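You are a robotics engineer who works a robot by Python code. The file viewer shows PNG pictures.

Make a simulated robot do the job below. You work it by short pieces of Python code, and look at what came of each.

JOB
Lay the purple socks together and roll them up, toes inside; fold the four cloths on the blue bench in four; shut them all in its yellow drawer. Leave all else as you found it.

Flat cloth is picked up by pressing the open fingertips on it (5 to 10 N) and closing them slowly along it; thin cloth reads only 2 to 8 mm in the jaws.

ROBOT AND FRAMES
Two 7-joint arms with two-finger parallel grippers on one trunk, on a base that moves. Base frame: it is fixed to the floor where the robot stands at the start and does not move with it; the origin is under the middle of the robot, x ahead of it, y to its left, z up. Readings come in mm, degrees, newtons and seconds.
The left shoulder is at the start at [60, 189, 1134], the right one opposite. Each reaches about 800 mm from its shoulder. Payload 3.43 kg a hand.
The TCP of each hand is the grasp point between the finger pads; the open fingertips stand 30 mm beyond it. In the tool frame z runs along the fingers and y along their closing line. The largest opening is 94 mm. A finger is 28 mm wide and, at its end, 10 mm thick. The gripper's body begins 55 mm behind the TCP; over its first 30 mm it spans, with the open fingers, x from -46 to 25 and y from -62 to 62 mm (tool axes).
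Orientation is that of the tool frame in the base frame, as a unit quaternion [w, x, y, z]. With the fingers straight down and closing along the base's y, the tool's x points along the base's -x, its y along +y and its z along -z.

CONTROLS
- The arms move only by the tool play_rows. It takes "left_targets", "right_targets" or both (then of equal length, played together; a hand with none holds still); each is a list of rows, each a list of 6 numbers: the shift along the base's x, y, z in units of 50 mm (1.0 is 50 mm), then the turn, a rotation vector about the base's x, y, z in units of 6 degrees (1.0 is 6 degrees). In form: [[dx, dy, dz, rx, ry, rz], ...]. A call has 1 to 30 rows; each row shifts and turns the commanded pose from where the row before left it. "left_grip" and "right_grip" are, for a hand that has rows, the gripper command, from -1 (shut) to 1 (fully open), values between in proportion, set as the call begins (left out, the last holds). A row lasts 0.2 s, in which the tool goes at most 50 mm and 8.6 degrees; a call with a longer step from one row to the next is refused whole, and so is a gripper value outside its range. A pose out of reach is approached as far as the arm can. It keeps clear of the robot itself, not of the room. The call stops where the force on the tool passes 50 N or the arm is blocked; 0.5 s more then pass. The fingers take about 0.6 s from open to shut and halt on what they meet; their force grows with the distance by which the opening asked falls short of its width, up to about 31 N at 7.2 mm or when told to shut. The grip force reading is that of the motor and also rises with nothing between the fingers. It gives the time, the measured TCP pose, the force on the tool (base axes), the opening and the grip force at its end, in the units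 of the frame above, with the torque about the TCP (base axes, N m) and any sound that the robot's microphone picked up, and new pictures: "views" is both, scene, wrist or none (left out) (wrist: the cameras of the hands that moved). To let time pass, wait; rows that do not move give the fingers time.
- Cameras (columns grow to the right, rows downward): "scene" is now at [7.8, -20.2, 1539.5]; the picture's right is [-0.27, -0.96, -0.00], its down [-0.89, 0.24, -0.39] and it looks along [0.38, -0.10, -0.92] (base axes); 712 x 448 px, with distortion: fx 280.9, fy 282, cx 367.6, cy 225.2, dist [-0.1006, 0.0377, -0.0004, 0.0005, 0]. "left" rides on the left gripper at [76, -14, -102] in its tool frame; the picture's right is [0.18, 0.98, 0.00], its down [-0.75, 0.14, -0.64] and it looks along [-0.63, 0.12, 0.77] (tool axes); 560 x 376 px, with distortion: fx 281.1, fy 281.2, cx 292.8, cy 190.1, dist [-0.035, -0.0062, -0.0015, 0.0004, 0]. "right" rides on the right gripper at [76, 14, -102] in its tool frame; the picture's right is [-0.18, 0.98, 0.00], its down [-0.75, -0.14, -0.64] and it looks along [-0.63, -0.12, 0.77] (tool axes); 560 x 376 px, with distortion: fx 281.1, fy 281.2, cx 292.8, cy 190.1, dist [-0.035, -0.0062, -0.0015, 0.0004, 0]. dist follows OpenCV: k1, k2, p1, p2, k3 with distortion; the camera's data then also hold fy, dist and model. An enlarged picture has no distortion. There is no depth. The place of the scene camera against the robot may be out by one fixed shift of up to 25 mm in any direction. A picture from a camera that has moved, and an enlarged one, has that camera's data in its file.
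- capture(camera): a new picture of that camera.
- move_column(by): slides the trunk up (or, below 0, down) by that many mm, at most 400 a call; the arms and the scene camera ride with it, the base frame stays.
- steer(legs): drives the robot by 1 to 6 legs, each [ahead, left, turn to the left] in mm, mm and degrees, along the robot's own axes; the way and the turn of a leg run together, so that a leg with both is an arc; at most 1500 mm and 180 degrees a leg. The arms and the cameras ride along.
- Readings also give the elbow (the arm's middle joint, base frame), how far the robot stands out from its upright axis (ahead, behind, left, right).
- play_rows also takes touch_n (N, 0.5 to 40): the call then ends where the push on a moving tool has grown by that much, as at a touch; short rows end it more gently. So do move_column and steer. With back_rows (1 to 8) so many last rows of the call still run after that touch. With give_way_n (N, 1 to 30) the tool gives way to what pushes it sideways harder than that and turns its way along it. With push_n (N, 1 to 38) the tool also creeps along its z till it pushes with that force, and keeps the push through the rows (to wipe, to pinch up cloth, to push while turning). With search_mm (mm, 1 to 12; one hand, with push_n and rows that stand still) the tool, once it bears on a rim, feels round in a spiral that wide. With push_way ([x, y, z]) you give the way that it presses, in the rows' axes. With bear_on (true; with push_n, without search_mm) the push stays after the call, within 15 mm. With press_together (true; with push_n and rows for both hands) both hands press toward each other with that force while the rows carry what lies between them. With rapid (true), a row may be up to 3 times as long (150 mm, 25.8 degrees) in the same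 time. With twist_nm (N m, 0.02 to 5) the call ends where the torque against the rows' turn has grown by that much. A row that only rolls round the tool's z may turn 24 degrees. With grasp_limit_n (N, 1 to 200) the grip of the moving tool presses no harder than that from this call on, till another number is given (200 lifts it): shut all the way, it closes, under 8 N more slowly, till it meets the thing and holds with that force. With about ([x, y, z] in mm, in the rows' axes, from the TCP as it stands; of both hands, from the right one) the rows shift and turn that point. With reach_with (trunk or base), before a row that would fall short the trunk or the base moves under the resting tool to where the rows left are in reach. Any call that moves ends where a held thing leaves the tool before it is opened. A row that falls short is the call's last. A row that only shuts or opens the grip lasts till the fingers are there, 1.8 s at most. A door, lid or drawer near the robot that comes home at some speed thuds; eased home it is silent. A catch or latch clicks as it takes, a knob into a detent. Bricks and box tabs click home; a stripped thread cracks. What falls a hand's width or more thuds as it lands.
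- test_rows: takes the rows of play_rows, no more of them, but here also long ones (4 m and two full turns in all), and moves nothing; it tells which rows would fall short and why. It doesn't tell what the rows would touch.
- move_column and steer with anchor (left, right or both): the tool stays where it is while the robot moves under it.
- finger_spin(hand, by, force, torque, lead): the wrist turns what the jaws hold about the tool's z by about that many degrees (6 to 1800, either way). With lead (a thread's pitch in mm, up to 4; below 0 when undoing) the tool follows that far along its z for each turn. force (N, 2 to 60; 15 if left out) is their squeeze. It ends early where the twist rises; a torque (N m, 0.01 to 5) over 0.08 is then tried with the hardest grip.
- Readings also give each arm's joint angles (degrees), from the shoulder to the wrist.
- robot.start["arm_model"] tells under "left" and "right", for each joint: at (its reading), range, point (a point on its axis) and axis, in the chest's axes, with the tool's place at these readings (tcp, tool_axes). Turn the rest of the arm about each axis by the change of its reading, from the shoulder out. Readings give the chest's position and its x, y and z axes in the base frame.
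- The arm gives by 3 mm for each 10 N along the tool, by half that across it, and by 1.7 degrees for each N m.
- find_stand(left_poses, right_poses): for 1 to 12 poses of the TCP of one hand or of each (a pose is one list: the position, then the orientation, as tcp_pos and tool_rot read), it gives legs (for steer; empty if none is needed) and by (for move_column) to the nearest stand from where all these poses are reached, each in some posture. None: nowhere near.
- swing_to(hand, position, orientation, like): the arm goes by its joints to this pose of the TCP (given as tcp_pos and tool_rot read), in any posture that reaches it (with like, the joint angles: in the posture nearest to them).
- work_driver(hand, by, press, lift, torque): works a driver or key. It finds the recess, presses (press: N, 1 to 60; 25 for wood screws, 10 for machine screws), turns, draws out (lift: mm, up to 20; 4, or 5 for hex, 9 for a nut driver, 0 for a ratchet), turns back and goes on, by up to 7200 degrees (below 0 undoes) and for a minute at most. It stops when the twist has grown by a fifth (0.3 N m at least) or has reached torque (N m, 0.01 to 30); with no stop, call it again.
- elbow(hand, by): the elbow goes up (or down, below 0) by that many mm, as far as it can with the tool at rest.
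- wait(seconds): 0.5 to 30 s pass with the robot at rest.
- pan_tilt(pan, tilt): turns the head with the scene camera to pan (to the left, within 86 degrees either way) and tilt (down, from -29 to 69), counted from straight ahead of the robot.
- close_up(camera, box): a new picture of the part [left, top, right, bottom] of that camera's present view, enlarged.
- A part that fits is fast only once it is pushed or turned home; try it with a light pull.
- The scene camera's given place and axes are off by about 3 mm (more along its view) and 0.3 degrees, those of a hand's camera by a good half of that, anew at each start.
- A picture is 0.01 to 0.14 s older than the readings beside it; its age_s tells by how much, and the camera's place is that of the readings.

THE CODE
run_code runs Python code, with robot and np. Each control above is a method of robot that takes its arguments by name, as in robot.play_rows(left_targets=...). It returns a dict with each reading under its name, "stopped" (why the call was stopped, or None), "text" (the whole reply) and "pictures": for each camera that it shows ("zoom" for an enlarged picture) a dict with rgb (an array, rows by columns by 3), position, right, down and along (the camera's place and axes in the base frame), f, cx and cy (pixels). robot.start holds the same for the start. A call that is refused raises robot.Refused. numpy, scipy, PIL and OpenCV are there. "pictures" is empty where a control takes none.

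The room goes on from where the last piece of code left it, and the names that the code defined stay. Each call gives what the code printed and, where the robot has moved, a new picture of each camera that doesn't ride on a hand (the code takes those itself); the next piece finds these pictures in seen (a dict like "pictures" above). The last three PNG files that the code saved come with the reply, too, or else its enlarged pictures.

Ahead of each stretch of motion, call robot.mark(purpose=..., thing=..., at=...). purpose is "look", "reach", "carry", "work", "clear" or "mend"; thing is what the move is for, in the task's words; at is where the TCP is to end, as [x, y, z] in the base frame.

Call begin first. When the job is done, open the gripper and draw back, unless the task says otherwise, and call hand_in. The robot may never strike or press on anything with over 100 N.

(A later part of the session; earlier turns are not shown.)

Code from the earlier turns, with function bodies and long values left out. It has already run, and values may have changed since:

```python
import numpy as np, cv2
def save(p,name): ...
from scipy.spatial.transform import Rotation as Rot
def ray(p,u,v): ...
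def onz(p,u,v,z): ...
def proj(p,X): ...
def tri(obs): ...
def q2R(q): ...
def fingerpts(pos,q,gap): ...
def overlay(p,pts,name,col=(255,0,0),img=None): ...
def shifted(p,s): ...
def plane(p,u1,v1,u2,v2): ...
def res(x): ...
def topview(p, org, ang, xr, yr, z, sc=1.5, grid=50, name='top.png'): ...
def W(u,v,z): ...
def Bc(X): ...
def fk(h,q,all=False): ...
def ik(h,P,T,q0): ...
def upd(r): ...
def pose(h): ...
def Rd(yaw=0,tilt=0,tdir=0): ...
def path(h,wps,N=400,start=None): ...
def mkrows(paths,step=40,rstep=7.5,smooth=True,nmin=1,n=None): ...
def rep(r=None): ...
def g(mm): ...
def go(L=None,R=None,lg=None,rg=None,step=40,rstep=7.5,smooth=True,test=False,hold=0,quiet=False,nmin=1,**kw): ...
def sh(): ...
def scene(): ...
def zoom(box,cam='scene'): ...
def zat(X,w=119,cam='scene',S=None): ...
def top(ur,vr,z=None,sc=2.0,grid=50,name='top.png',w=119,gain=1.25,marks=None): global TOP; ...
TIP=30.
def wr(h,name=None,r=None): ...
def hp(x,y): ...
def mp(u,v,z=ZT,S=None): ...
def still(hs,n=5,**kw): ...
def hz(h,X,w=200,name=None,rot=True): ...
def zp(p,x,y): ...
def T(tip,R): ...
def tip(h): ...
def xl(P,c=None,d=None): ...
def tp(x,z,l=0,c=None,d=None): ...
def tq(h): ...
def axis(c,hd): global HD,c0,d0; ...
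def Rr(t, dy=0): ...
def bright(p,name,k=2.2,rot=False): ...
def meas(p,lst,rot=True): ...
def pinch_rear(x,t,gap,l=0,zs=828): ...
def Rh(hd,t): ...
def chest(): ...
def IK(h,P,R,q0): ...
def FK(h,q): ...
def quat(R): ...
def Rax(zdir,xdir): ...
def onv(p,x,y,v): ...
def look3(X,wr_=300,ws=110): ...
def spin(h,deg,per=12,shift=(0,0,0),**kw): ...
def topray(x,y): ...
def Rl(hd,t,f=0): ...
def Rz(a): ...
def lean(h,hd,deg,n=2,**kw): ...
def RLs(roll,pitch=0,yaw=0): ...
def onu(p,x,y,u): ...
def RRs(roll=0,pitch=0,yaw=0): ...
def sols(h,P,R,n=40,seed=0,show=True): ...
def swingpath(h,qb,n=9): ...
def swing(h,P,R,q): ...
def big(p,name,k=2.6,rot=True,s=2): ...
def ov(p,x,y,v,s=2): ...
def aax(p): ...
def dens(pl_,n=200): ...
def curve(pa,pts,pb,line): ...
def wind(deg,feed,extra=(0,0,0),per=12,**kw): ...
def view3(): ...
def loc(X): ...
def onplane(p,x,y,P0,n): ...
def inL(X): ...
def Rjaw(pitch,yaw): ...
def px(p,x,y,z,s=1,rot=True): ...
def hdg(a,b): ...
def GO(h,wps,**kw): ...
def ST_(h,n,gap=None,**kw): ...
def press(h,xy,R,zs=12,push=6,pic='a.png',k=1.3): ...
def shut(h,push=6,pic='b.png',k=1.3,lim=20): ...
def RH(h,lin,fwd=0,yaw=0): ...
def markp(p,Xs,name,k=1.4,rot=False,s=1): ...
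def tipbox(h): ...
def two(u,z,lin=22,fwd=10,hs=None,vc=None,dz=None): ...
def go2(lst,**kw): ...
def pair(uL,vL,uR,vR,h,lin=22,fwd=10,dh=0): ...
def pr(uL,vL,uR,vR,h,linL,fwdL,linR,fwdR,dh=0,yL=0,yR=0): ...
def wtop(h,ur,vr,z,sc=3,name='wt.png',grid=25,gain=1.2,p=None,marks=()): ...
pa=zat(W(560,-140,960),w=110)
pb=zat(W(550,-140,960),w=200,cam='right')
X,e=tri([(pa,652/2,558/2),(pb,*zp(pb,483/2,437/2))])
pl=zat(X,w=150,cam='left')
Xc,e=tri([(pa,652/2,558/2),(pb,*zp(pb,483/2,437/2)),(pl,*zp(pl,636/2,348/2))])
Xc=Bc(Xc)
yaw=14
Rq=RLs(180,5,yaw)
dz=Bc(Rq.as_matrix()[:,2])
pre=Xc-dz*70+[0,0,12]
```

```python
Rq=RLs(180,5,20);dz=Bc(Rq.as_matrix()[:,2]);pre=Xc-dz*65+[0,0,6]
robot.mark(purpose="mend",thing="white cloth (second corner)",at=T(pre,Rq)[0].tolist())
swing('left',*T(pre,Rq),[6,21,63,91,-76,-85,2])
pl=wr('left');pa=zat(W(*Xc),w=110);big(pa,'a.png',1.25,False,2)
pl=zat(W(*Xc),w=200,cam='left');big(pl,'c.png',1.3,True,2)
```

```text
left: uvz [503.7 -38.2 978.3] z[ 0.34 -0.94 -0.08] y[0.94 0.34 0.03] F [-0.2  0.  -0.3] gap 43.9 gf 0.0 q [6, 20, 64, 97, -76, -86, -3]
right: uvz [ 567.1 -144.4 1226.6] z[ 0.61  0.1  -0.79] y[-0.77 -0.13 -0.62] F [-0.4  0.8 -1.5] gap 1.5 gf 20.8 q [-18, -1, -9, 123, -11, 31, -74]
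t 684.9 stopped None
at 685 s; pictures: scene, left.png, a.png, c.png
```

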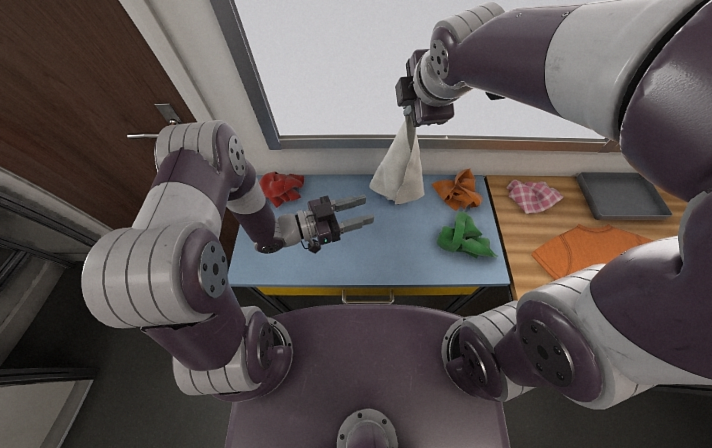

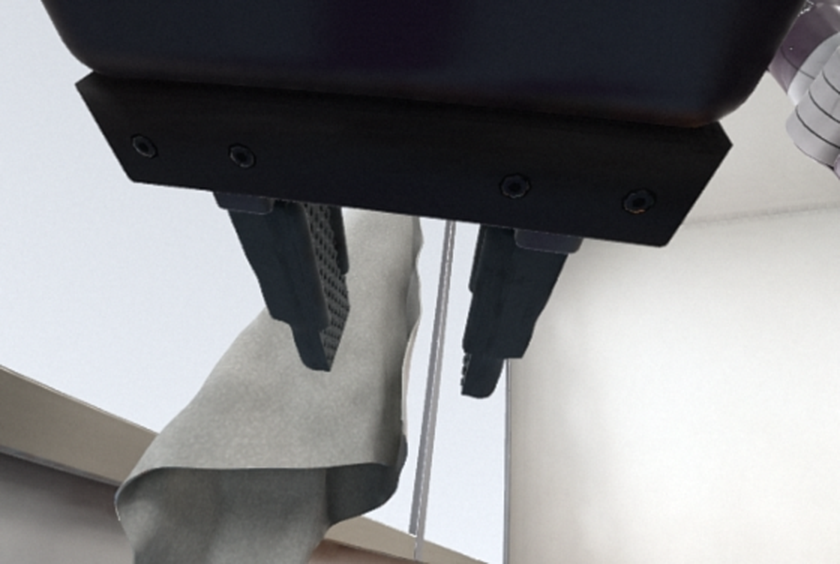

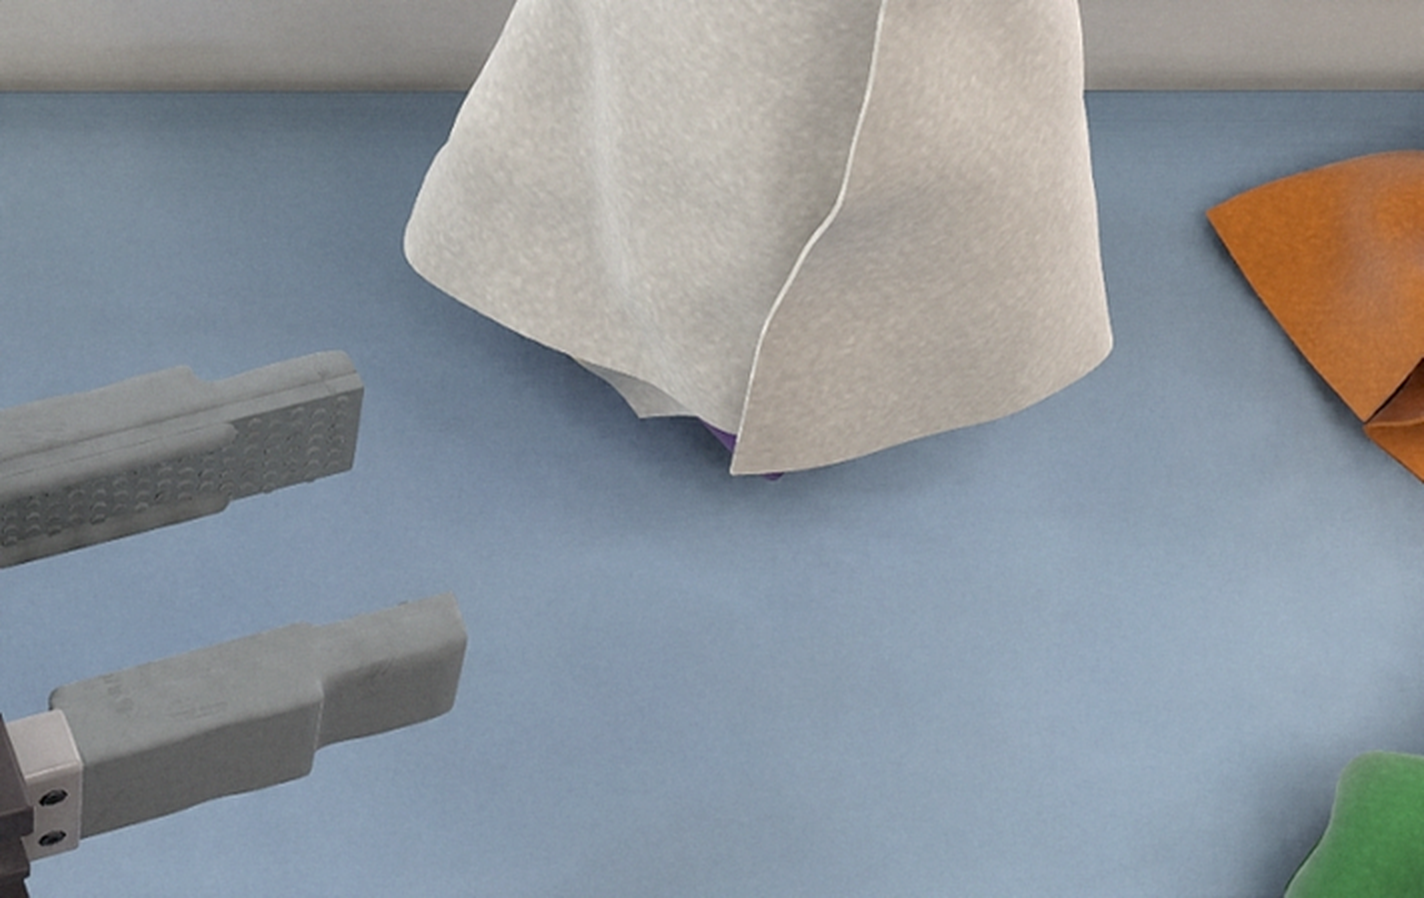

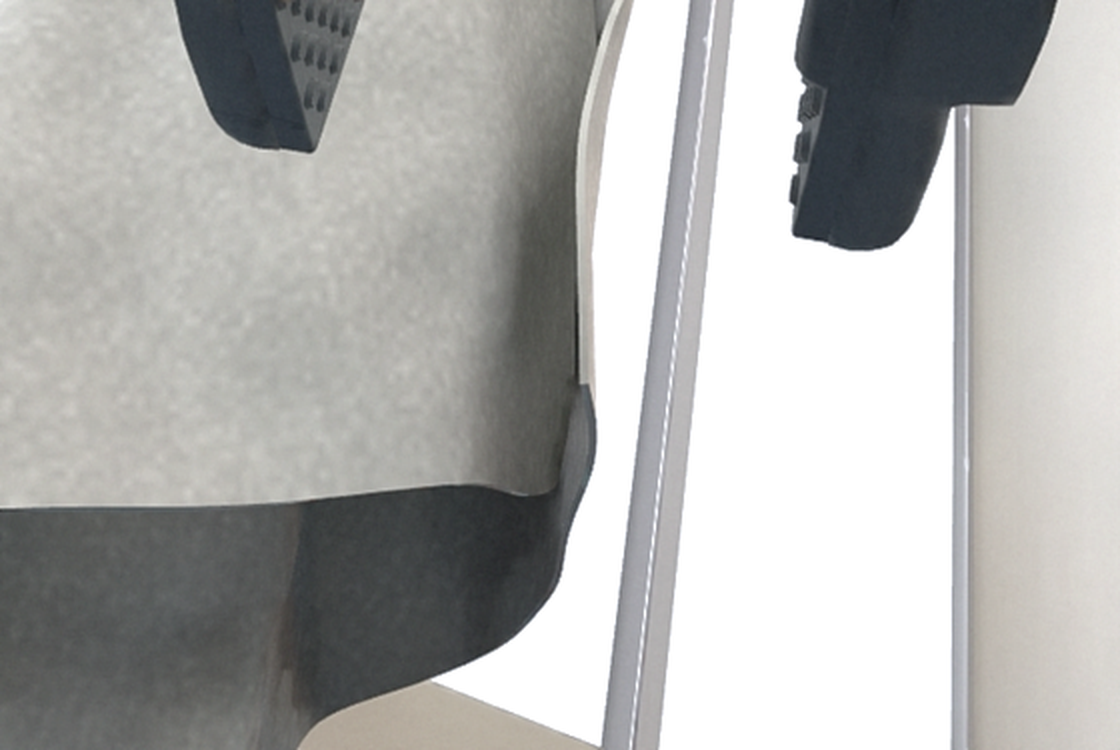

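```python
X,e=tri([(pa,732/2,472/2),(pl,*zp(pl,583/2,384/2))]);print(Bc(X).round(1),e)
P_,R_=pose('left');Rm_=R_.as_matrix()
def intool(h,X):
    P_,R_=pose(h);return (R_.as_matrix().T@(np.array(X)-P_)-[0,0,TIP]).round(1)
print('corner in tool (from tip)',intool('left',X))
o,d=ray(pl,*zp(pl,583/2,384/2));s=np.dot(X-o,d);print('on left ray',intool('left',o+s*d))
for X_,e in curve(pa,[(x/2,y/2) for x,y in [(520,327),(600,362),(680,403),(725,432)]],pl,[zp(pl,x/2,y/2) for x,y in [(0,508),(250,503),(400,490),(470,485),(520,495),(555,492)]]): print('inner bottom',intool('left',X_),e)
for X_,e in curve(pa,[(x/2,y/2) for x,y in [(780,470),(830,463),(900,442)]],pl,[zp(pl,x/2,y/2) for x,y in [(586,384),(597,430),(590,480),(567,545)]]): print('outer bottom',intool('left',X_),e)
print(Bc(Rm_[:,0]),Bc(Rm_[:,1]))
```

```text
[ 533.4 -130.8  962.8] [0.8, 0.8]
corner in tool (from tip) [ 7.2 -4.3 68.1]
on left ray [ 6.8 -3.6 67.9]
inner bottom [38.1 58.2 53.6] [0.0, 0.0]
inner bottom [31.7 41.3 63.5] [0.0, 0.0]
inner bottom [24.5 22.9 72.2] [0.0, 0.0]
inner bottom [20.2 11.5 76.1] [0.0, 0.0]
outer bottom [ 9.6 -6.  78.3] [0.0, 0.0]
outer bottom [12.4 -5.7 89.5] [0.0, 0.0]
outer bottom [ 14.9  -3.7 105.9] [0.0, 0.0]
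[-0.00305362  0.08840485 -0.99607995] [0.93897751 0.34287329 0.02755239]
at 685 s; pictures: none, as the robot has not moved
```

```python
def tmove(h,d):
    "tip target shifted by d in tool axes"
    P_,R_=pose(h);return (P_+R_.apply(d),R_)
GO('left',[tmove('left',[1,-10.5,40]),tmove('left',[1,-10.5,86])],gap=24,step=22)
pa=zat(W(*Xc),w=110);big(pa,'a.png',1.25,False,2)
pl=zat(W(*Xc),w=240,cam='left');big(pl,'c.png',1.5,True,2)
```

```text
left: uvz [ 523.2 -121.7  969. ] z[ 0.34 -0.94 -0.08] y[0.94 0.34 0.02] F [-0.7  0.1 -0.4] gap 22.8 gf 0.0 q [-12, 24, 62, 92, -58, -84, 0]
right: uvz [ 567.  -144.7 1226.6] z[ 0.61  0.11 -0.79] y[-0.77 -0.14 -0.62] F [-0.1  1.1 -1.3] gap 1.5 gf 20.3 q [-18, -1, -9, 122, -10, 31, -75]
t 686.9 stopped None
["left joints allow a turn about the tool's z of: [180.0, -180.0]"]
at 689 s; pictures: scene, a.png, c.png
```

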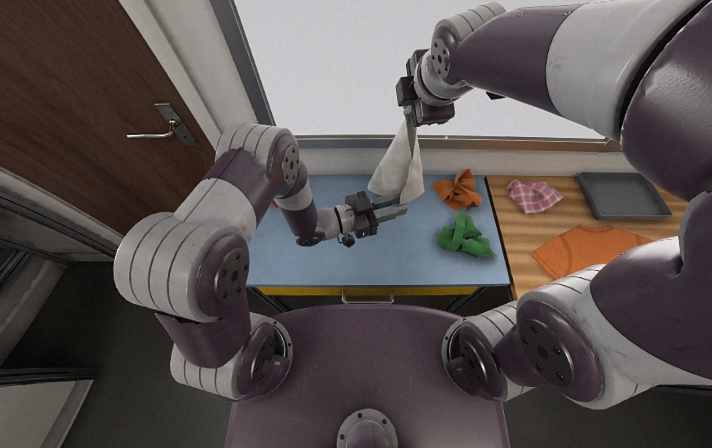

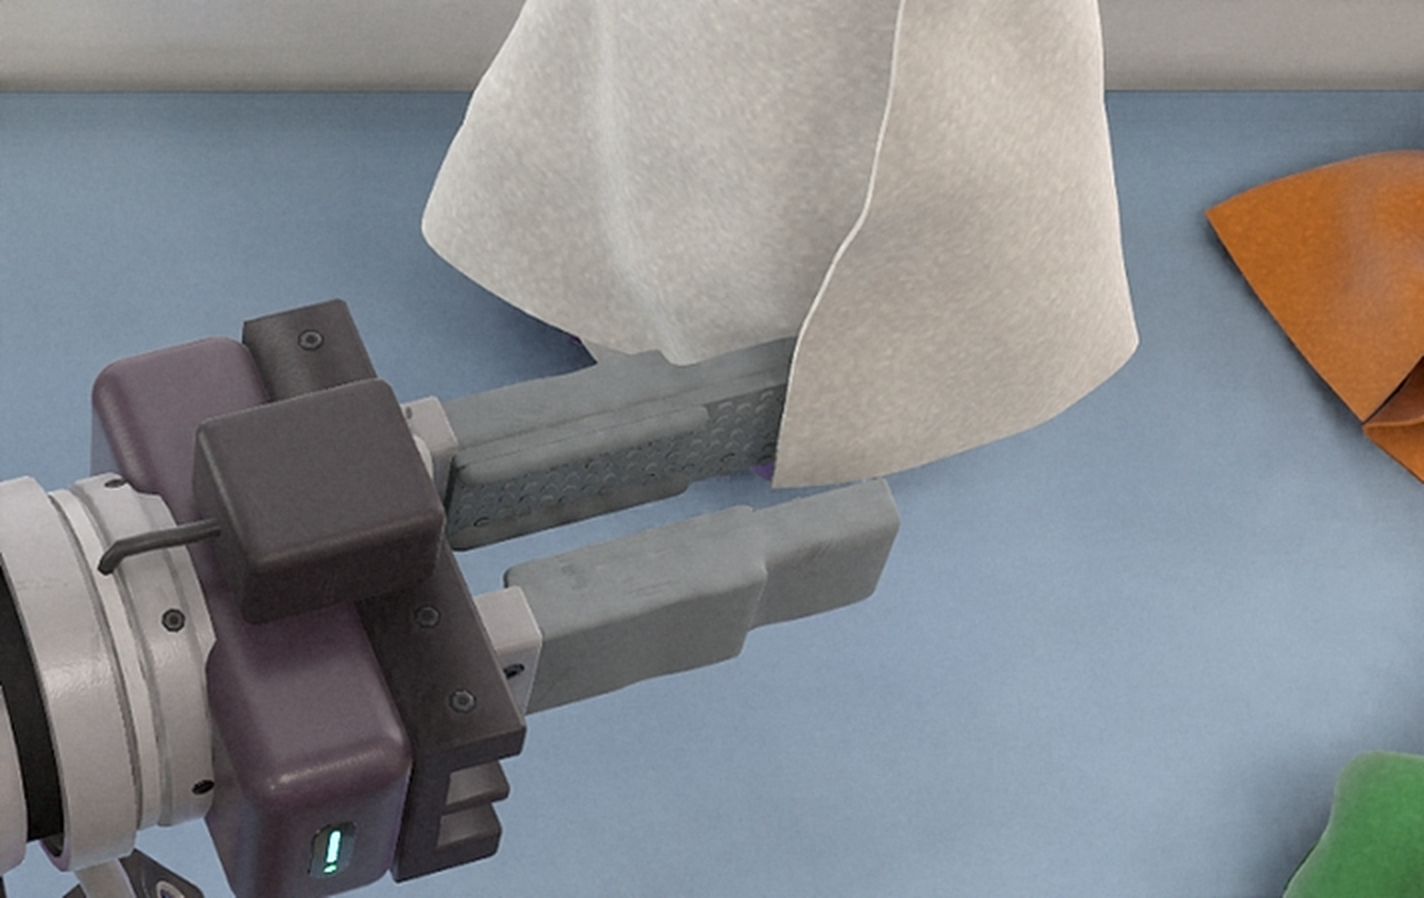

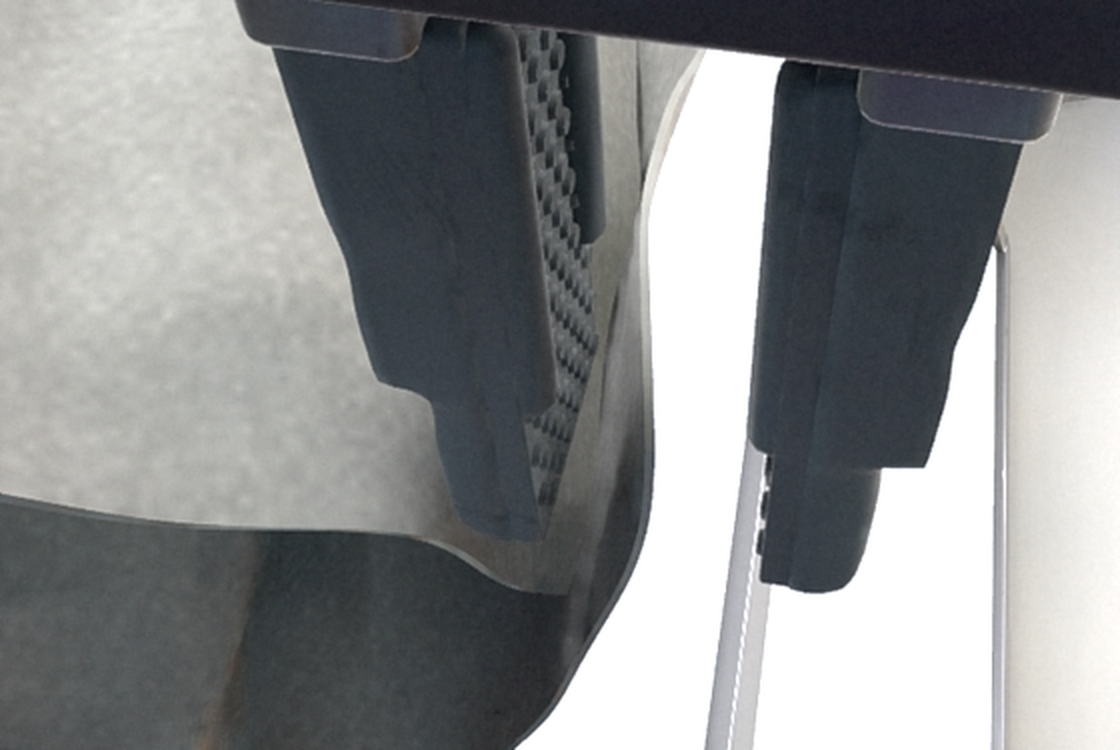

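```python
GO('left',[tmove('left',[0,2,6])],step=6,quiet=True)
ST_('left',4,gap=0,grasp_limit_n=20)
pa=zat(W(*Xc),w=110);big(pa,'a.png',1.25,False,2)
pl=zat(W(*Xc),w=240,cam='left');big(pl,'c.png',1.5,True,2)
def RHi(h,lin,fwd=0,yaw=0):
    "as RH but with the camera on the inside"
    return RH(h,lin,fwd,yaw)*Rot.from_euler('z',180,degrees=True)
print('R');sols('right',*T((520,-178,1075),RHi('right',22,16)));sols('right',*T((476,-174,818),RHi('right',18,20)))
print('L');sols('left',*T((520,58,1075),RH('left',22,16)));sols('left',*T((476,58,818),RH('left',18,20)));
```

```text
left: uvz [ 527.5 -126.7  969. ] z[ 0.34 -0.94 -0.08] y[0.94 0.34 0.03] F [-0.7 -0.1 -0.4] gap 1.9 gf 20.4 q [-13, 25, 62, 91, -57, -84, 1]
right: uvz [ 567.1 -144.8 1226.6] z[ 0.61  0.11 -0.79] y[-0.77 -0.14 -0.62] F [ 0.   1.6 -1.2] gap 1.5 gf 20.5 q [-18, -1, -9, 122, -10, 31, -75]
t 693.1 stopped None
["left joints allow a turn about the tool's z of: [180.0, -180.0]"]
R
   [4, 0, 7, 127, -141, -38, -127] margin 18.0
   [4, -3, 12, 124, 39, 39, 54] margin 15.0
   [0, 17, 56, 114, -36, -32, 122] margin 33.0
   [0, 9, 66, 107, 140, 28, -53] margin 24.0
L
   [3, 0, 6, 128, -141, -38, 54] margin 18.0
   [3, -5, 16, 122, 38, 39, -125] margin 13.0
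   [0, 16, 57, 113, -36, -32, -58] margin 34.0
   [0, 6, 70, 105, 137, 27, 129] margin 24.0
at 693 s; pictures: scene, a.png, c.png
```

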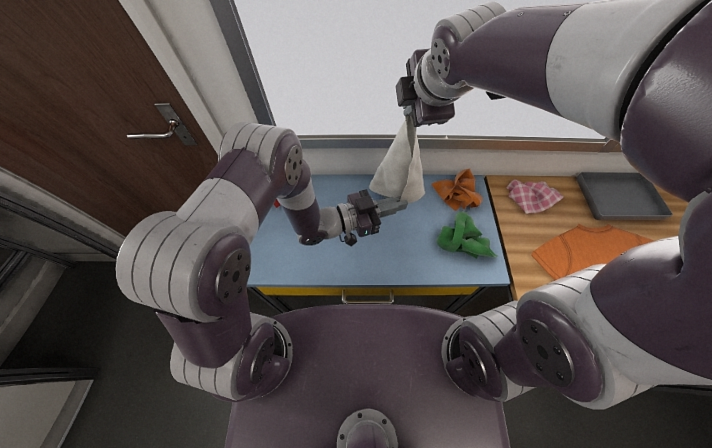

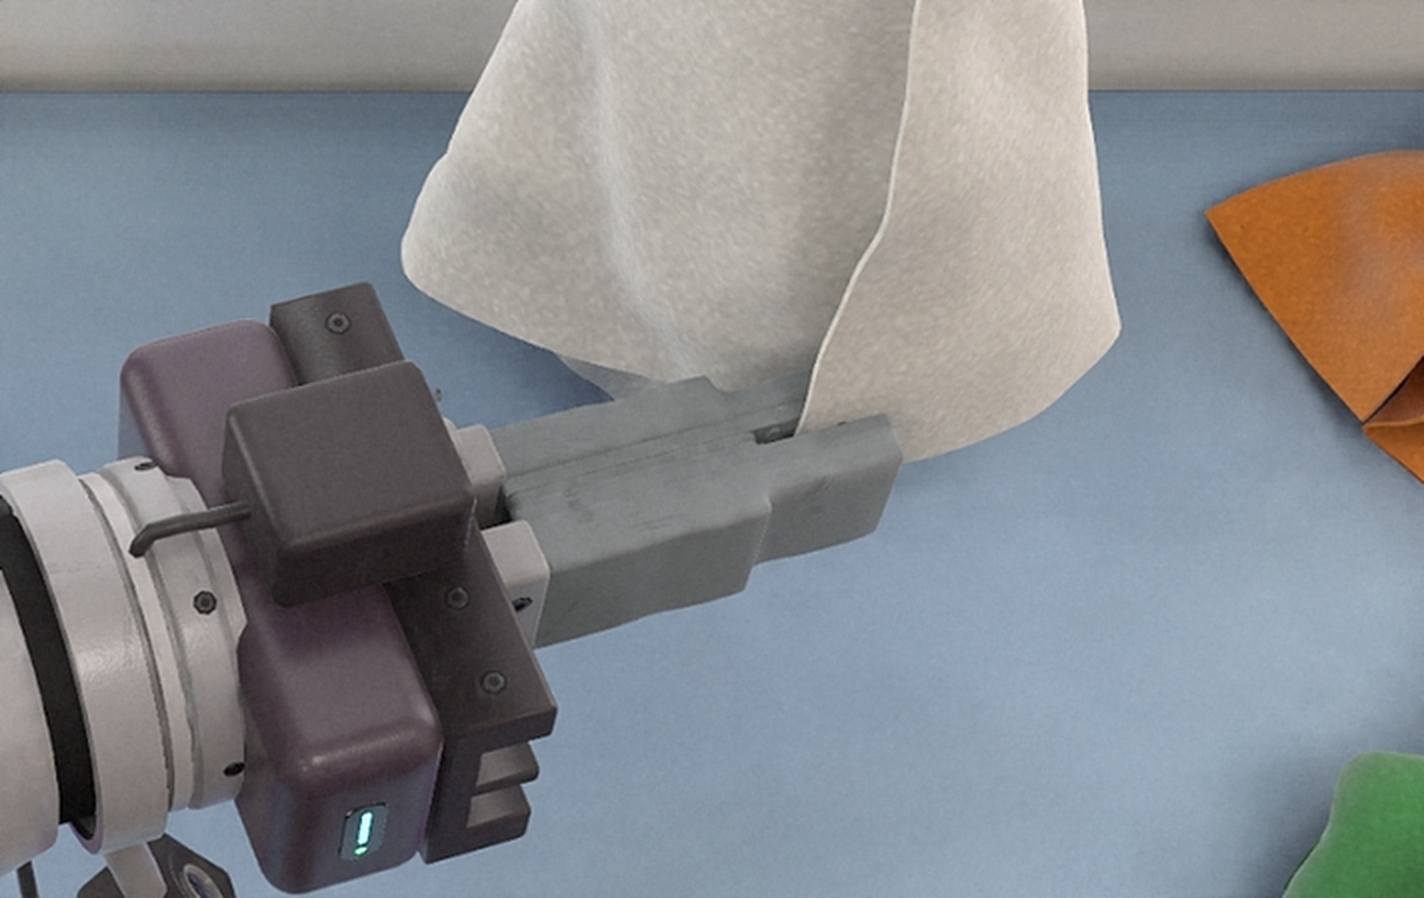

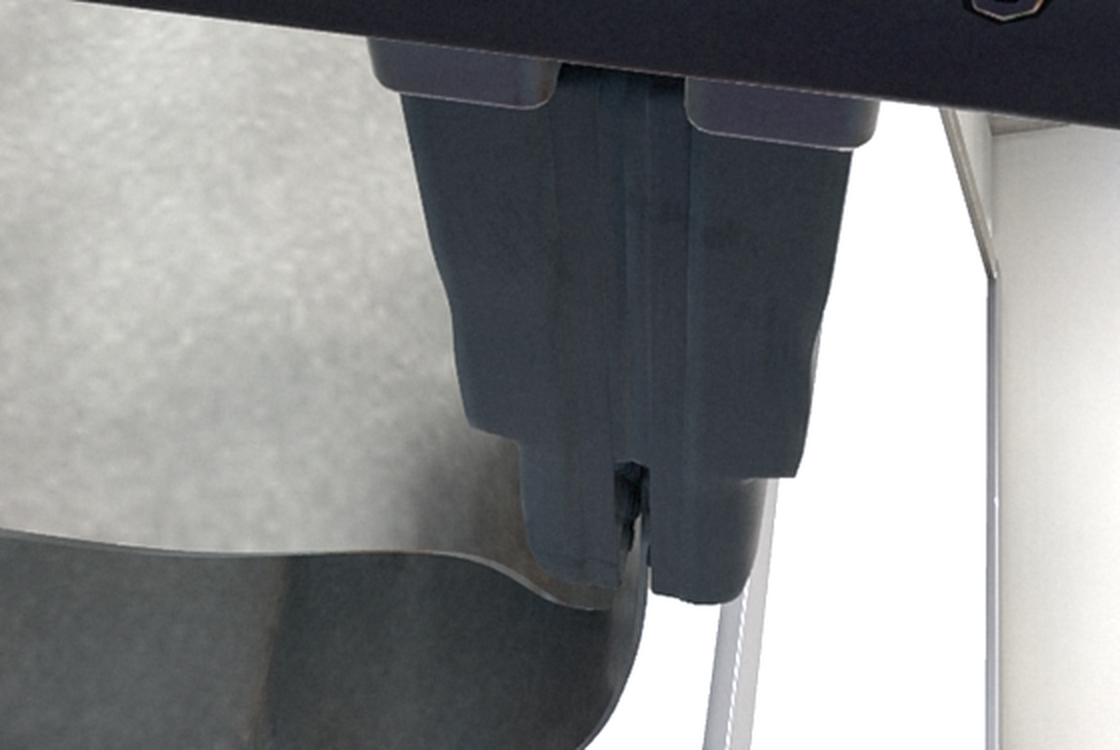

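```python
RH0=RH
CAMIN={'left':False,'right':True}
def RH(h,lin,fwd=0,yaw=0):
    R=RH0(h,lin,fwd,yaw)
    return R*Rot.from_euler('z',180,degrees=True) if CAMIN[h] else R
VC=-60;HS=118;DZ=-2
Lw=[T((530,-62,975),RH('left',62,8,8)),T((522,20,1020),RH('left',40,13)),T((520,58,1075),RH('left',22,16))]
Rw=[T((562,-160,1177),Rd(40,33,25)),T((535,-175,1127),Rd(-30,29,45)),T((520,-178,1073),RH('right',22,16))]
r=go(L=Lw,R=Rw,test=True)
if 'every row' in r['text']:
    robot.mark(purpose="mend",thing="white cloth (spread it)",at=Lw[-1][0].tolist())
    go(L=Lw,R=Rw,step=25,hold=2)
    big(zat(W(520,-60,960),w=240),'a.png',1.25,False,2);wr('left');wr('right')
```

```text
27 every row is in reach
left: uvz [ 512.3   69.3 1101.9] z[ 0.26 -0.37 -0.89] y[0.96 0.   0.27] F [-0.4 -0.9 -0.6] gap 1.9 gf 20.4 q [4, -6, 17, 122, -142, -39, 55]
right: uvz [ 511.1 -188.5 1099.9] z[ 0.26  0.37 -0.89] y[ 0.96 -0.    0.28] F [-0.   1.5  0.3] gap 1.5 gf 20.5 q [3, 2, 3, 130, 41, 37, 52]
t 699.0 stopped None
["left joints allow a turn about the tool's z of: [230.0, -120.0]", "right joints allow a turn about the tool's z of: [120.0, -230.0]"]
at 700 s; pictures: scene, a.png, left.png, right.png
```

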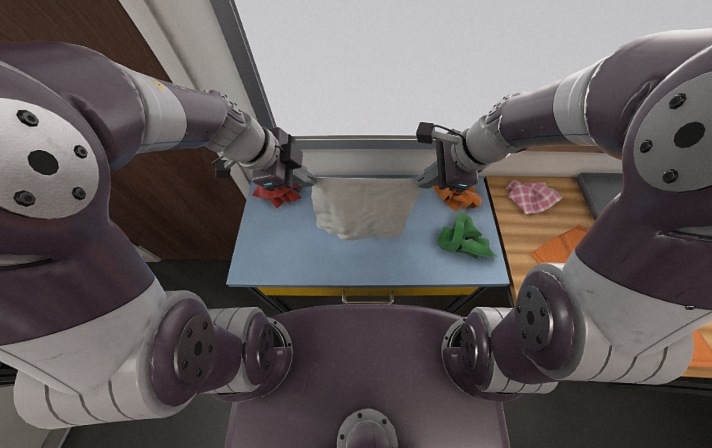

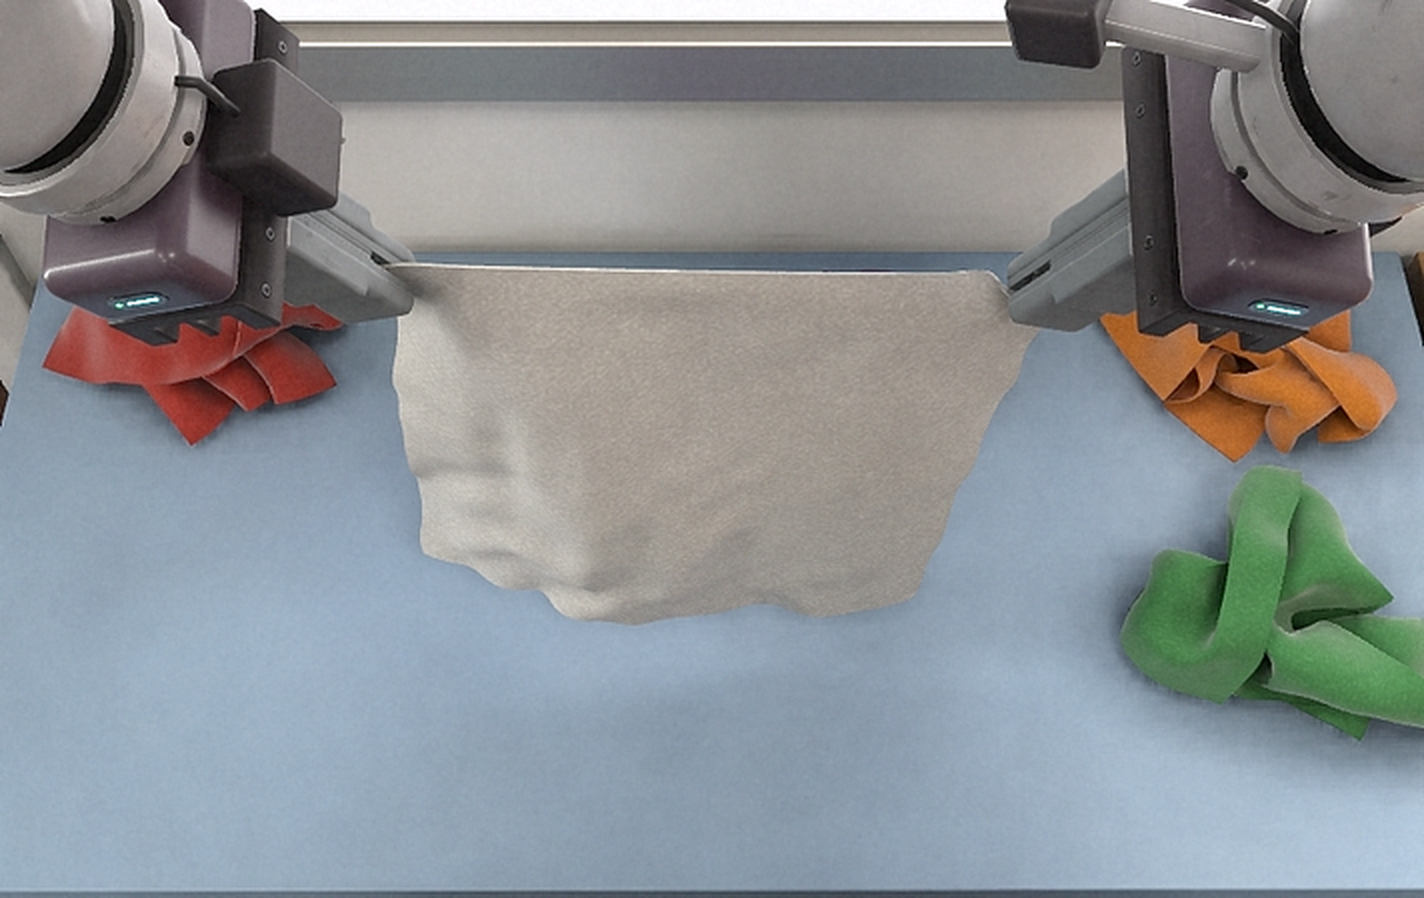

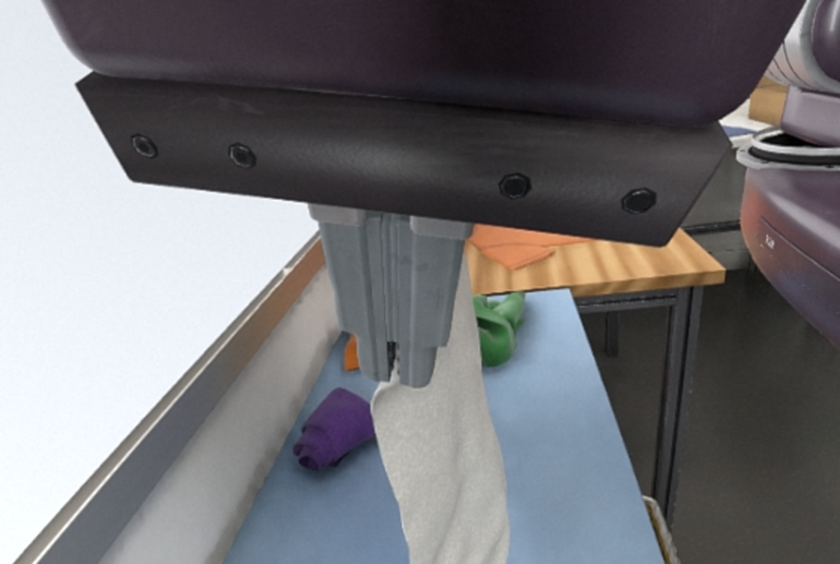

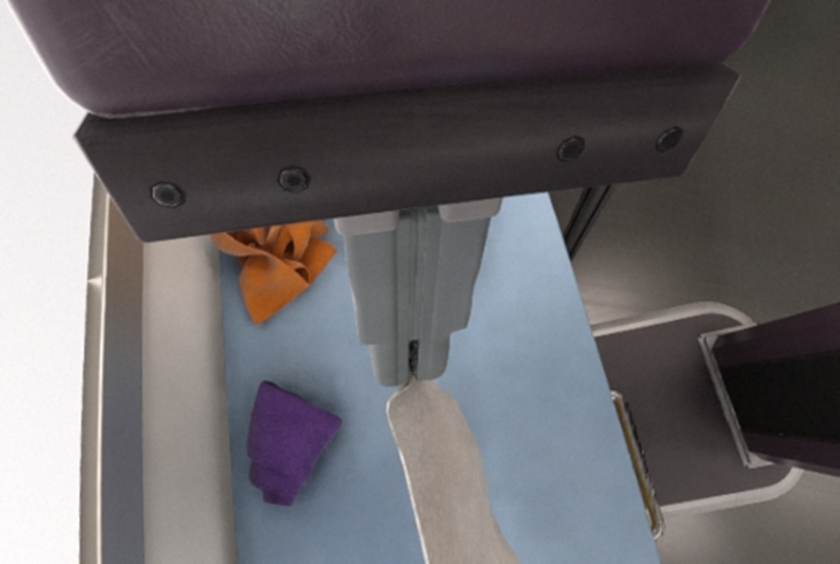

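```python
HS=117.5
l1=[two(385,1065,22,10),two(362,1030,22,10),two(362,1008,22,10)]
l2=[two(440,1010,22,8),two(510,1008,22,5),two(605,915,22,5)]
r=go2(l1+l2,test=True)
if 'every row' in r['text']:
    robot.mark(purpose="work",thing="white cloth (lay its lower half flat)",at=l2[-1][0][0].tolist())
    go2(l1,step=35,quiet=True)
    go2(l2,step=25)
    top((380,700),(-280,160),sc=2.4)
```

```text
13 left hand would fall short: row 4, 5 (row 4: joint 2, 4 at its end (1 is at the shoulder); short by 27.0 mm and 1.0 degrees; another posture of the arm reaches the last pose; with reach_with the robot looks for a place from which the rows are in reach)
right hand would fall short: row 4, 5 (row 4: joint 2, 4 at its end (1 is at the shoulder); short by 25.0 mm and 1.0 degrees; another posture of the arm reaches the last pose; with reach_with the robot looks for a place from which the rows are in reach)
at 700 s; pictures: scene
```

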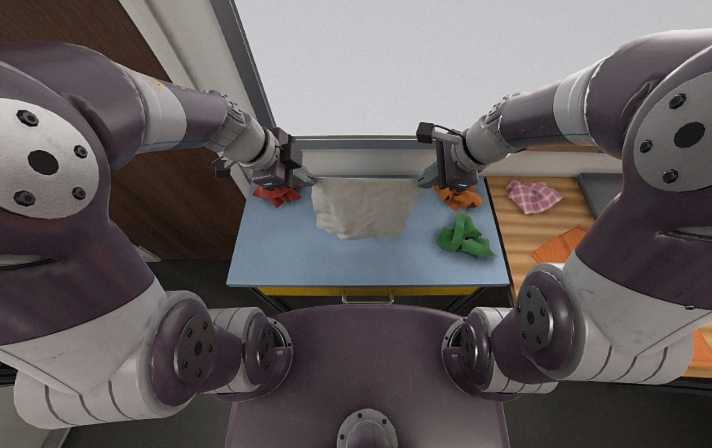

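```python
for lin,f in [(22,0),(22,-8),(28,-5),(22,-15)]:
    l1=[two(385,1065,lin,f+3),two(362,1030,lin,f),two(362,1008,lin,f)]
    l2=[two(440,1010,22,0),two(510,1008,22,5),two(605,915,22,5)]
    print(lin,f);r=go2(l1+l2,test=True,step=25)
```

```text
22 0
19 every row is in reach
22 -8
19 every row is in reach
28 -5
19 every row is in reach
22 -15
19 right hand would fall short: row 5 (row 5: joint 4, 6 at its end (1 is at the shoulder); short by 9.0 mm and 3.0 degrees; another posture of the arm reaches the last pose; with reach_with the robot looks for a place from which the rows are in reach)
at 700 s; pictures: scene
```

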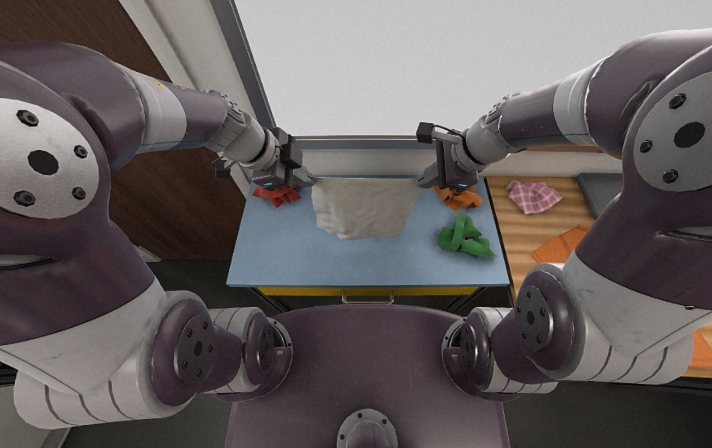

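```python
l1=[two(385,1065,22,1),two(362,1030,22,-3),two(362,1008,22,-3)]
l2=[two(440,1010,22,0),two(510,1008,22,5),two(605,915,22,5)]
robot.mark(purpose="work",thing="white cloth (lay its lower half flat)",at=l2[-1][0][0].tolist())
go2(l1,step=35,quiet=True)
big(zat(W(380,-60,880),w=240),'a.png',1.25,False,1)
go2(l2,step=25)
top((380,700),(-280,160),sc=2.4);
```

```text
left: uvz [606.2  68.4 941.4] z[ 0.08 -0.37 -0.92] y[ 1.   -0.    0.09] F [-0.3 -0.4 -0.6] gap 1.9 gf 20.9 q [2, 34, 14, 101, -138, -34, 50]
right: uvz [ 604.1 -188.   939.6] z[ 0.08  0.37 -0.92] y[1.   0.   0.08] F [-0.7  0.6  0.1] gap 1.5 gf 20.7 q [2, 33, 16, 100, 42, 34, 51]
t 706.3 stopped None
["left joints allow a turn about the tool's z of: [230.0, -120.0]", "right joints allow a turn about the tool's z of: [120.0, -230.0]"]
at 706 s; pictures: scene, a.png, top.png
```

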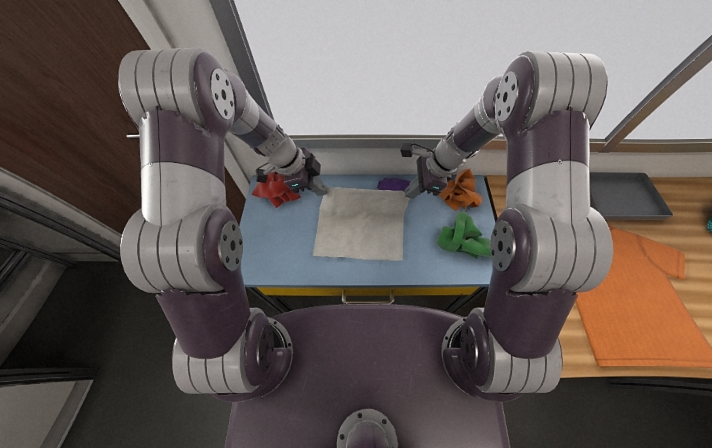

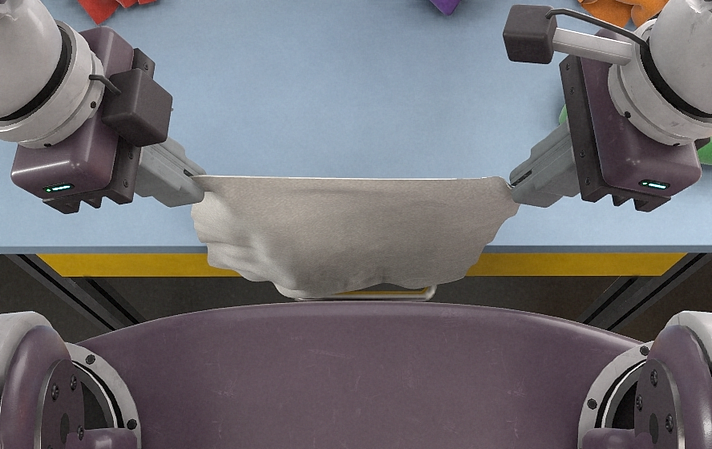

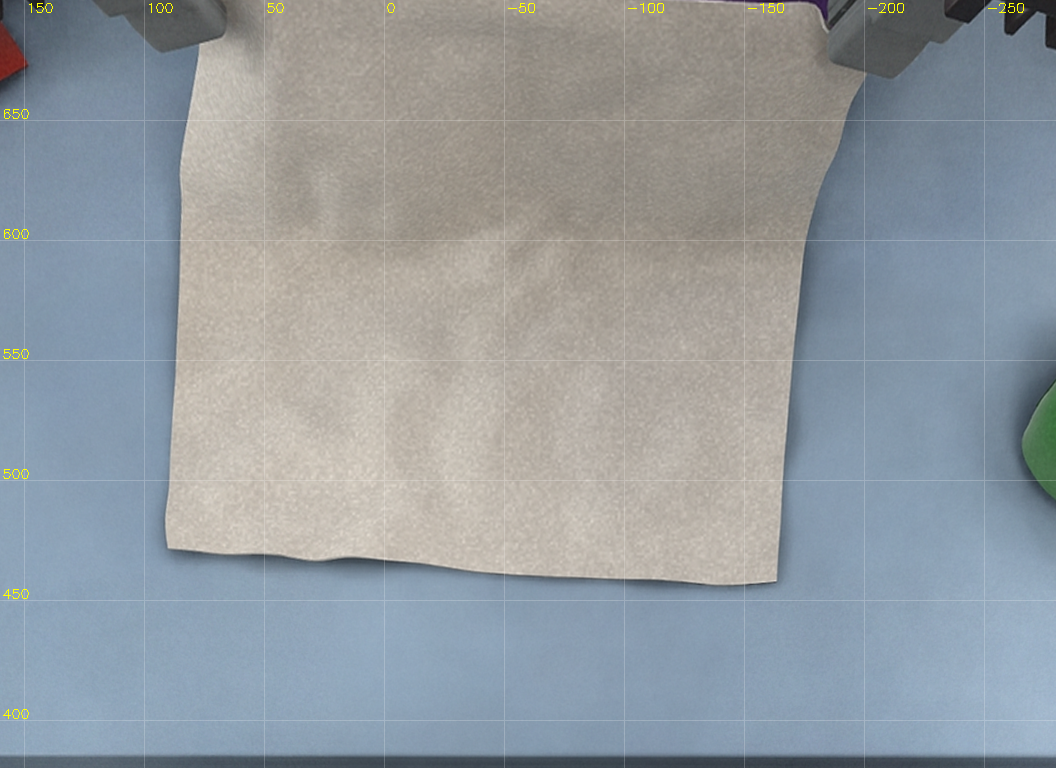

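```python
def foldback(cL,cR,dL=(13,-11),dR=(12,7),test=False):
    tL=np.array(cL,float)+dL;tR=np.array(cR,float)+dR
    yaw=-np.degrees(np.arctan2(cL[0]-cR[0],cL[1]-cR[1]))
    a=np.radians(yaw);f=np.array([np.cos(a),np.sin(a)])
    l=[]
    for d,h,fw,k in [(70,98,8,.7),(23,55,15,1),(0,13,20,1)]:
        pL=tL+f*d;pR=tR+f*d
        if k<1:
            sh=(1-k)*((tip('left')[1]+tip('right')[1])-(pL[1]+pR[1]))/2;pL=pL+[0,sh];pR=pR+[0,sh]
        l.append(pr(pL[0],pL[1],pR[0],pR[1],h,20,fw,20,fw,0,yaw,yaw))
    return l,yaw
l,yawF=foldback((471,90),(457,-163.5))
r=go2(l,test=True,step=25)
if 'every row' in r['text']:
    robot.mark(purpose="work",thing="white cloth (first fold)",at=l[-1][0][0].tolist())
    go2(l,step=25)
    top((400,680),(-260,180),sc=2.4)
    for h in('left','right'): bright(zat(W(*tip(h)),w=300,cam=h),h+'.png',1.0,True)
```

```text
8 every row is in reach
left: uvz [474.2  90.2 836.9] z[ 0.31 -0.36 -0.88] y[ 0.94 -0.05  0.35] F [-0.1 -0.4 -0.3] gap 1.9 gf 20.7 q [9, -3, 84, 92, -71, -25, -33]
right: uvz [ 459.  -166.4  842.9] z[ 0.34  0.32 -0.88] y[ 0.94 -0.05  0.34] F [-0.9  1.3  0.1] gap 1.5 gf 20.3 q [-5, -15, 93, 92, 126, 22, -30]
t 708.6 stopped None
["left joints allow a turn about the tool's z of: [150.0, -240.0]", "right joints allow a turn about the tool's z of: [230.0, -140.0]"]
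at 709 s; pictures: scene, top.png, left.png, right.png
```

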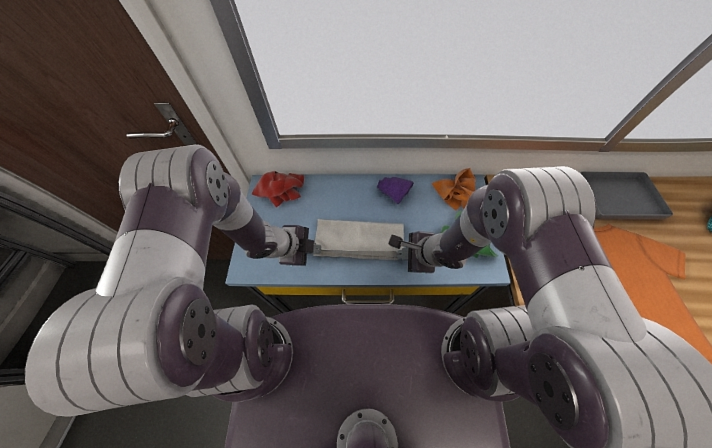

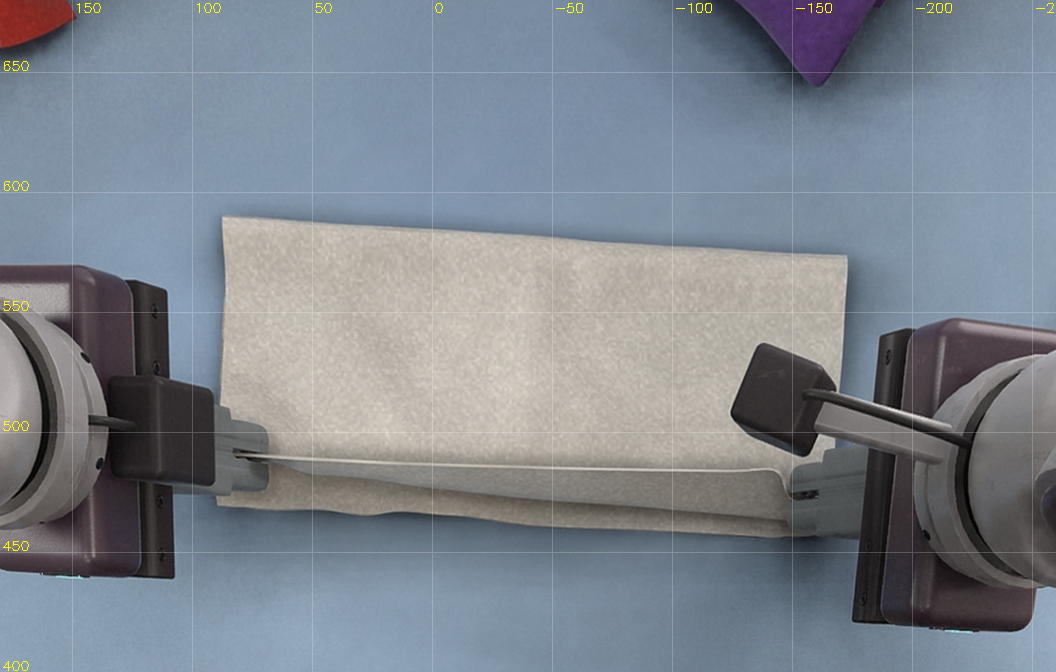

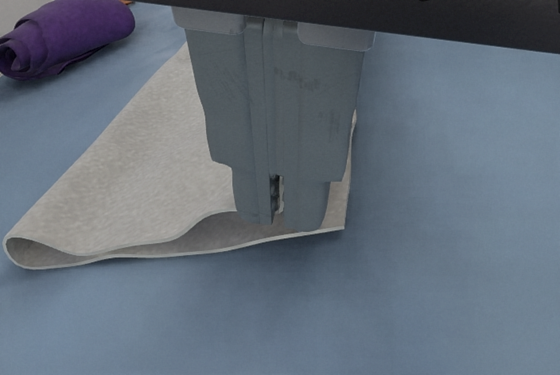

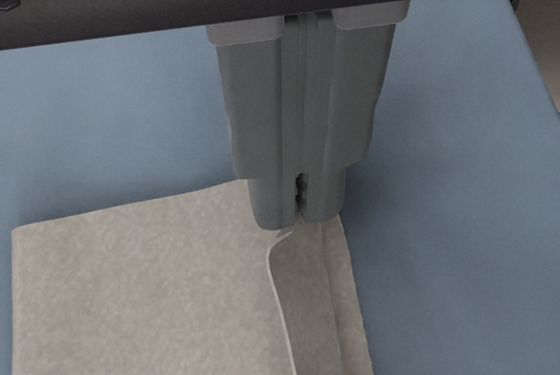

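```python
def fpt(cL,cR,d,h,fw,dvL=-12,dvR=8,dR=0,lin=20):
    cL=np.array(cL,float);cR=np.array(cR,float)
    yaw=-np.degrees(np.arctan2(cL[0]-cR[0],cL[1]-cR[1]));a=np.radians(yaw);f=np.array([np.cos(a),np.sin(a)])
    pL=cL+[0,dvL]+f*d;pR=cR+[0,dvR]+f*(d+dR)
    return pr(pL[0],pL[1],pR[0],pR[1],h,lin,fw,lin,fw,0,yaw,yaw)
cL=(470,90);cR=(456,-163)
l=[fpt(cL,cR,65,60,15,dR=3),fpt(cL,cR,120,105,10,dR=3)];l2=[fpt(cL,cR,65,65,15,dR=4),fpt(cL,cR,18,16,24,dR=4)]
r=go2(l+l2,test=True,step=25)
if 'every row' in r['text']:
    robot.mark(purpose="mend",thing="white cloth (first fold)",at=l2[-1][0][0].tolist())
    go2(l,step=25,quiet=True);go2(l2,step=25)
    top((400,680),(-260,180),sc=2.4)
    for h in('left','right'): bright(zat(W(*tip(h)),w=300,cam=h),h+'.png',1.0,True)
```

```text
12 every row is in reach
left: uvz [476.7  87.6 839.1] z[ 0.36 -0.36 -0.86] y[ 0.91 -0.05  0.4 ] F [-0.1 -0.1 -0.5] gap 1.9 gf 20.6 q [9, 1, 80, 96, -59, -29, -47]
right: uvz [ 466.3 -166.   844.9] z[ 0.4   0.33 -0.86] y[ 0.91 -0.05  0.4 ] F [-0.   0.9 -0.4] gap 1.5 gf 19.9 q [-5, -10, 88, 96, 139, 27, -44]
t 712.9 stopped None
["left joints allow a turn about the tool's z of: [140.0, -240.0]", "right joints allow a turn about the tool's z of: [240.0, -130.0]"]
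at 713 s; pictures: scene, top.png, left.png, right.png
```

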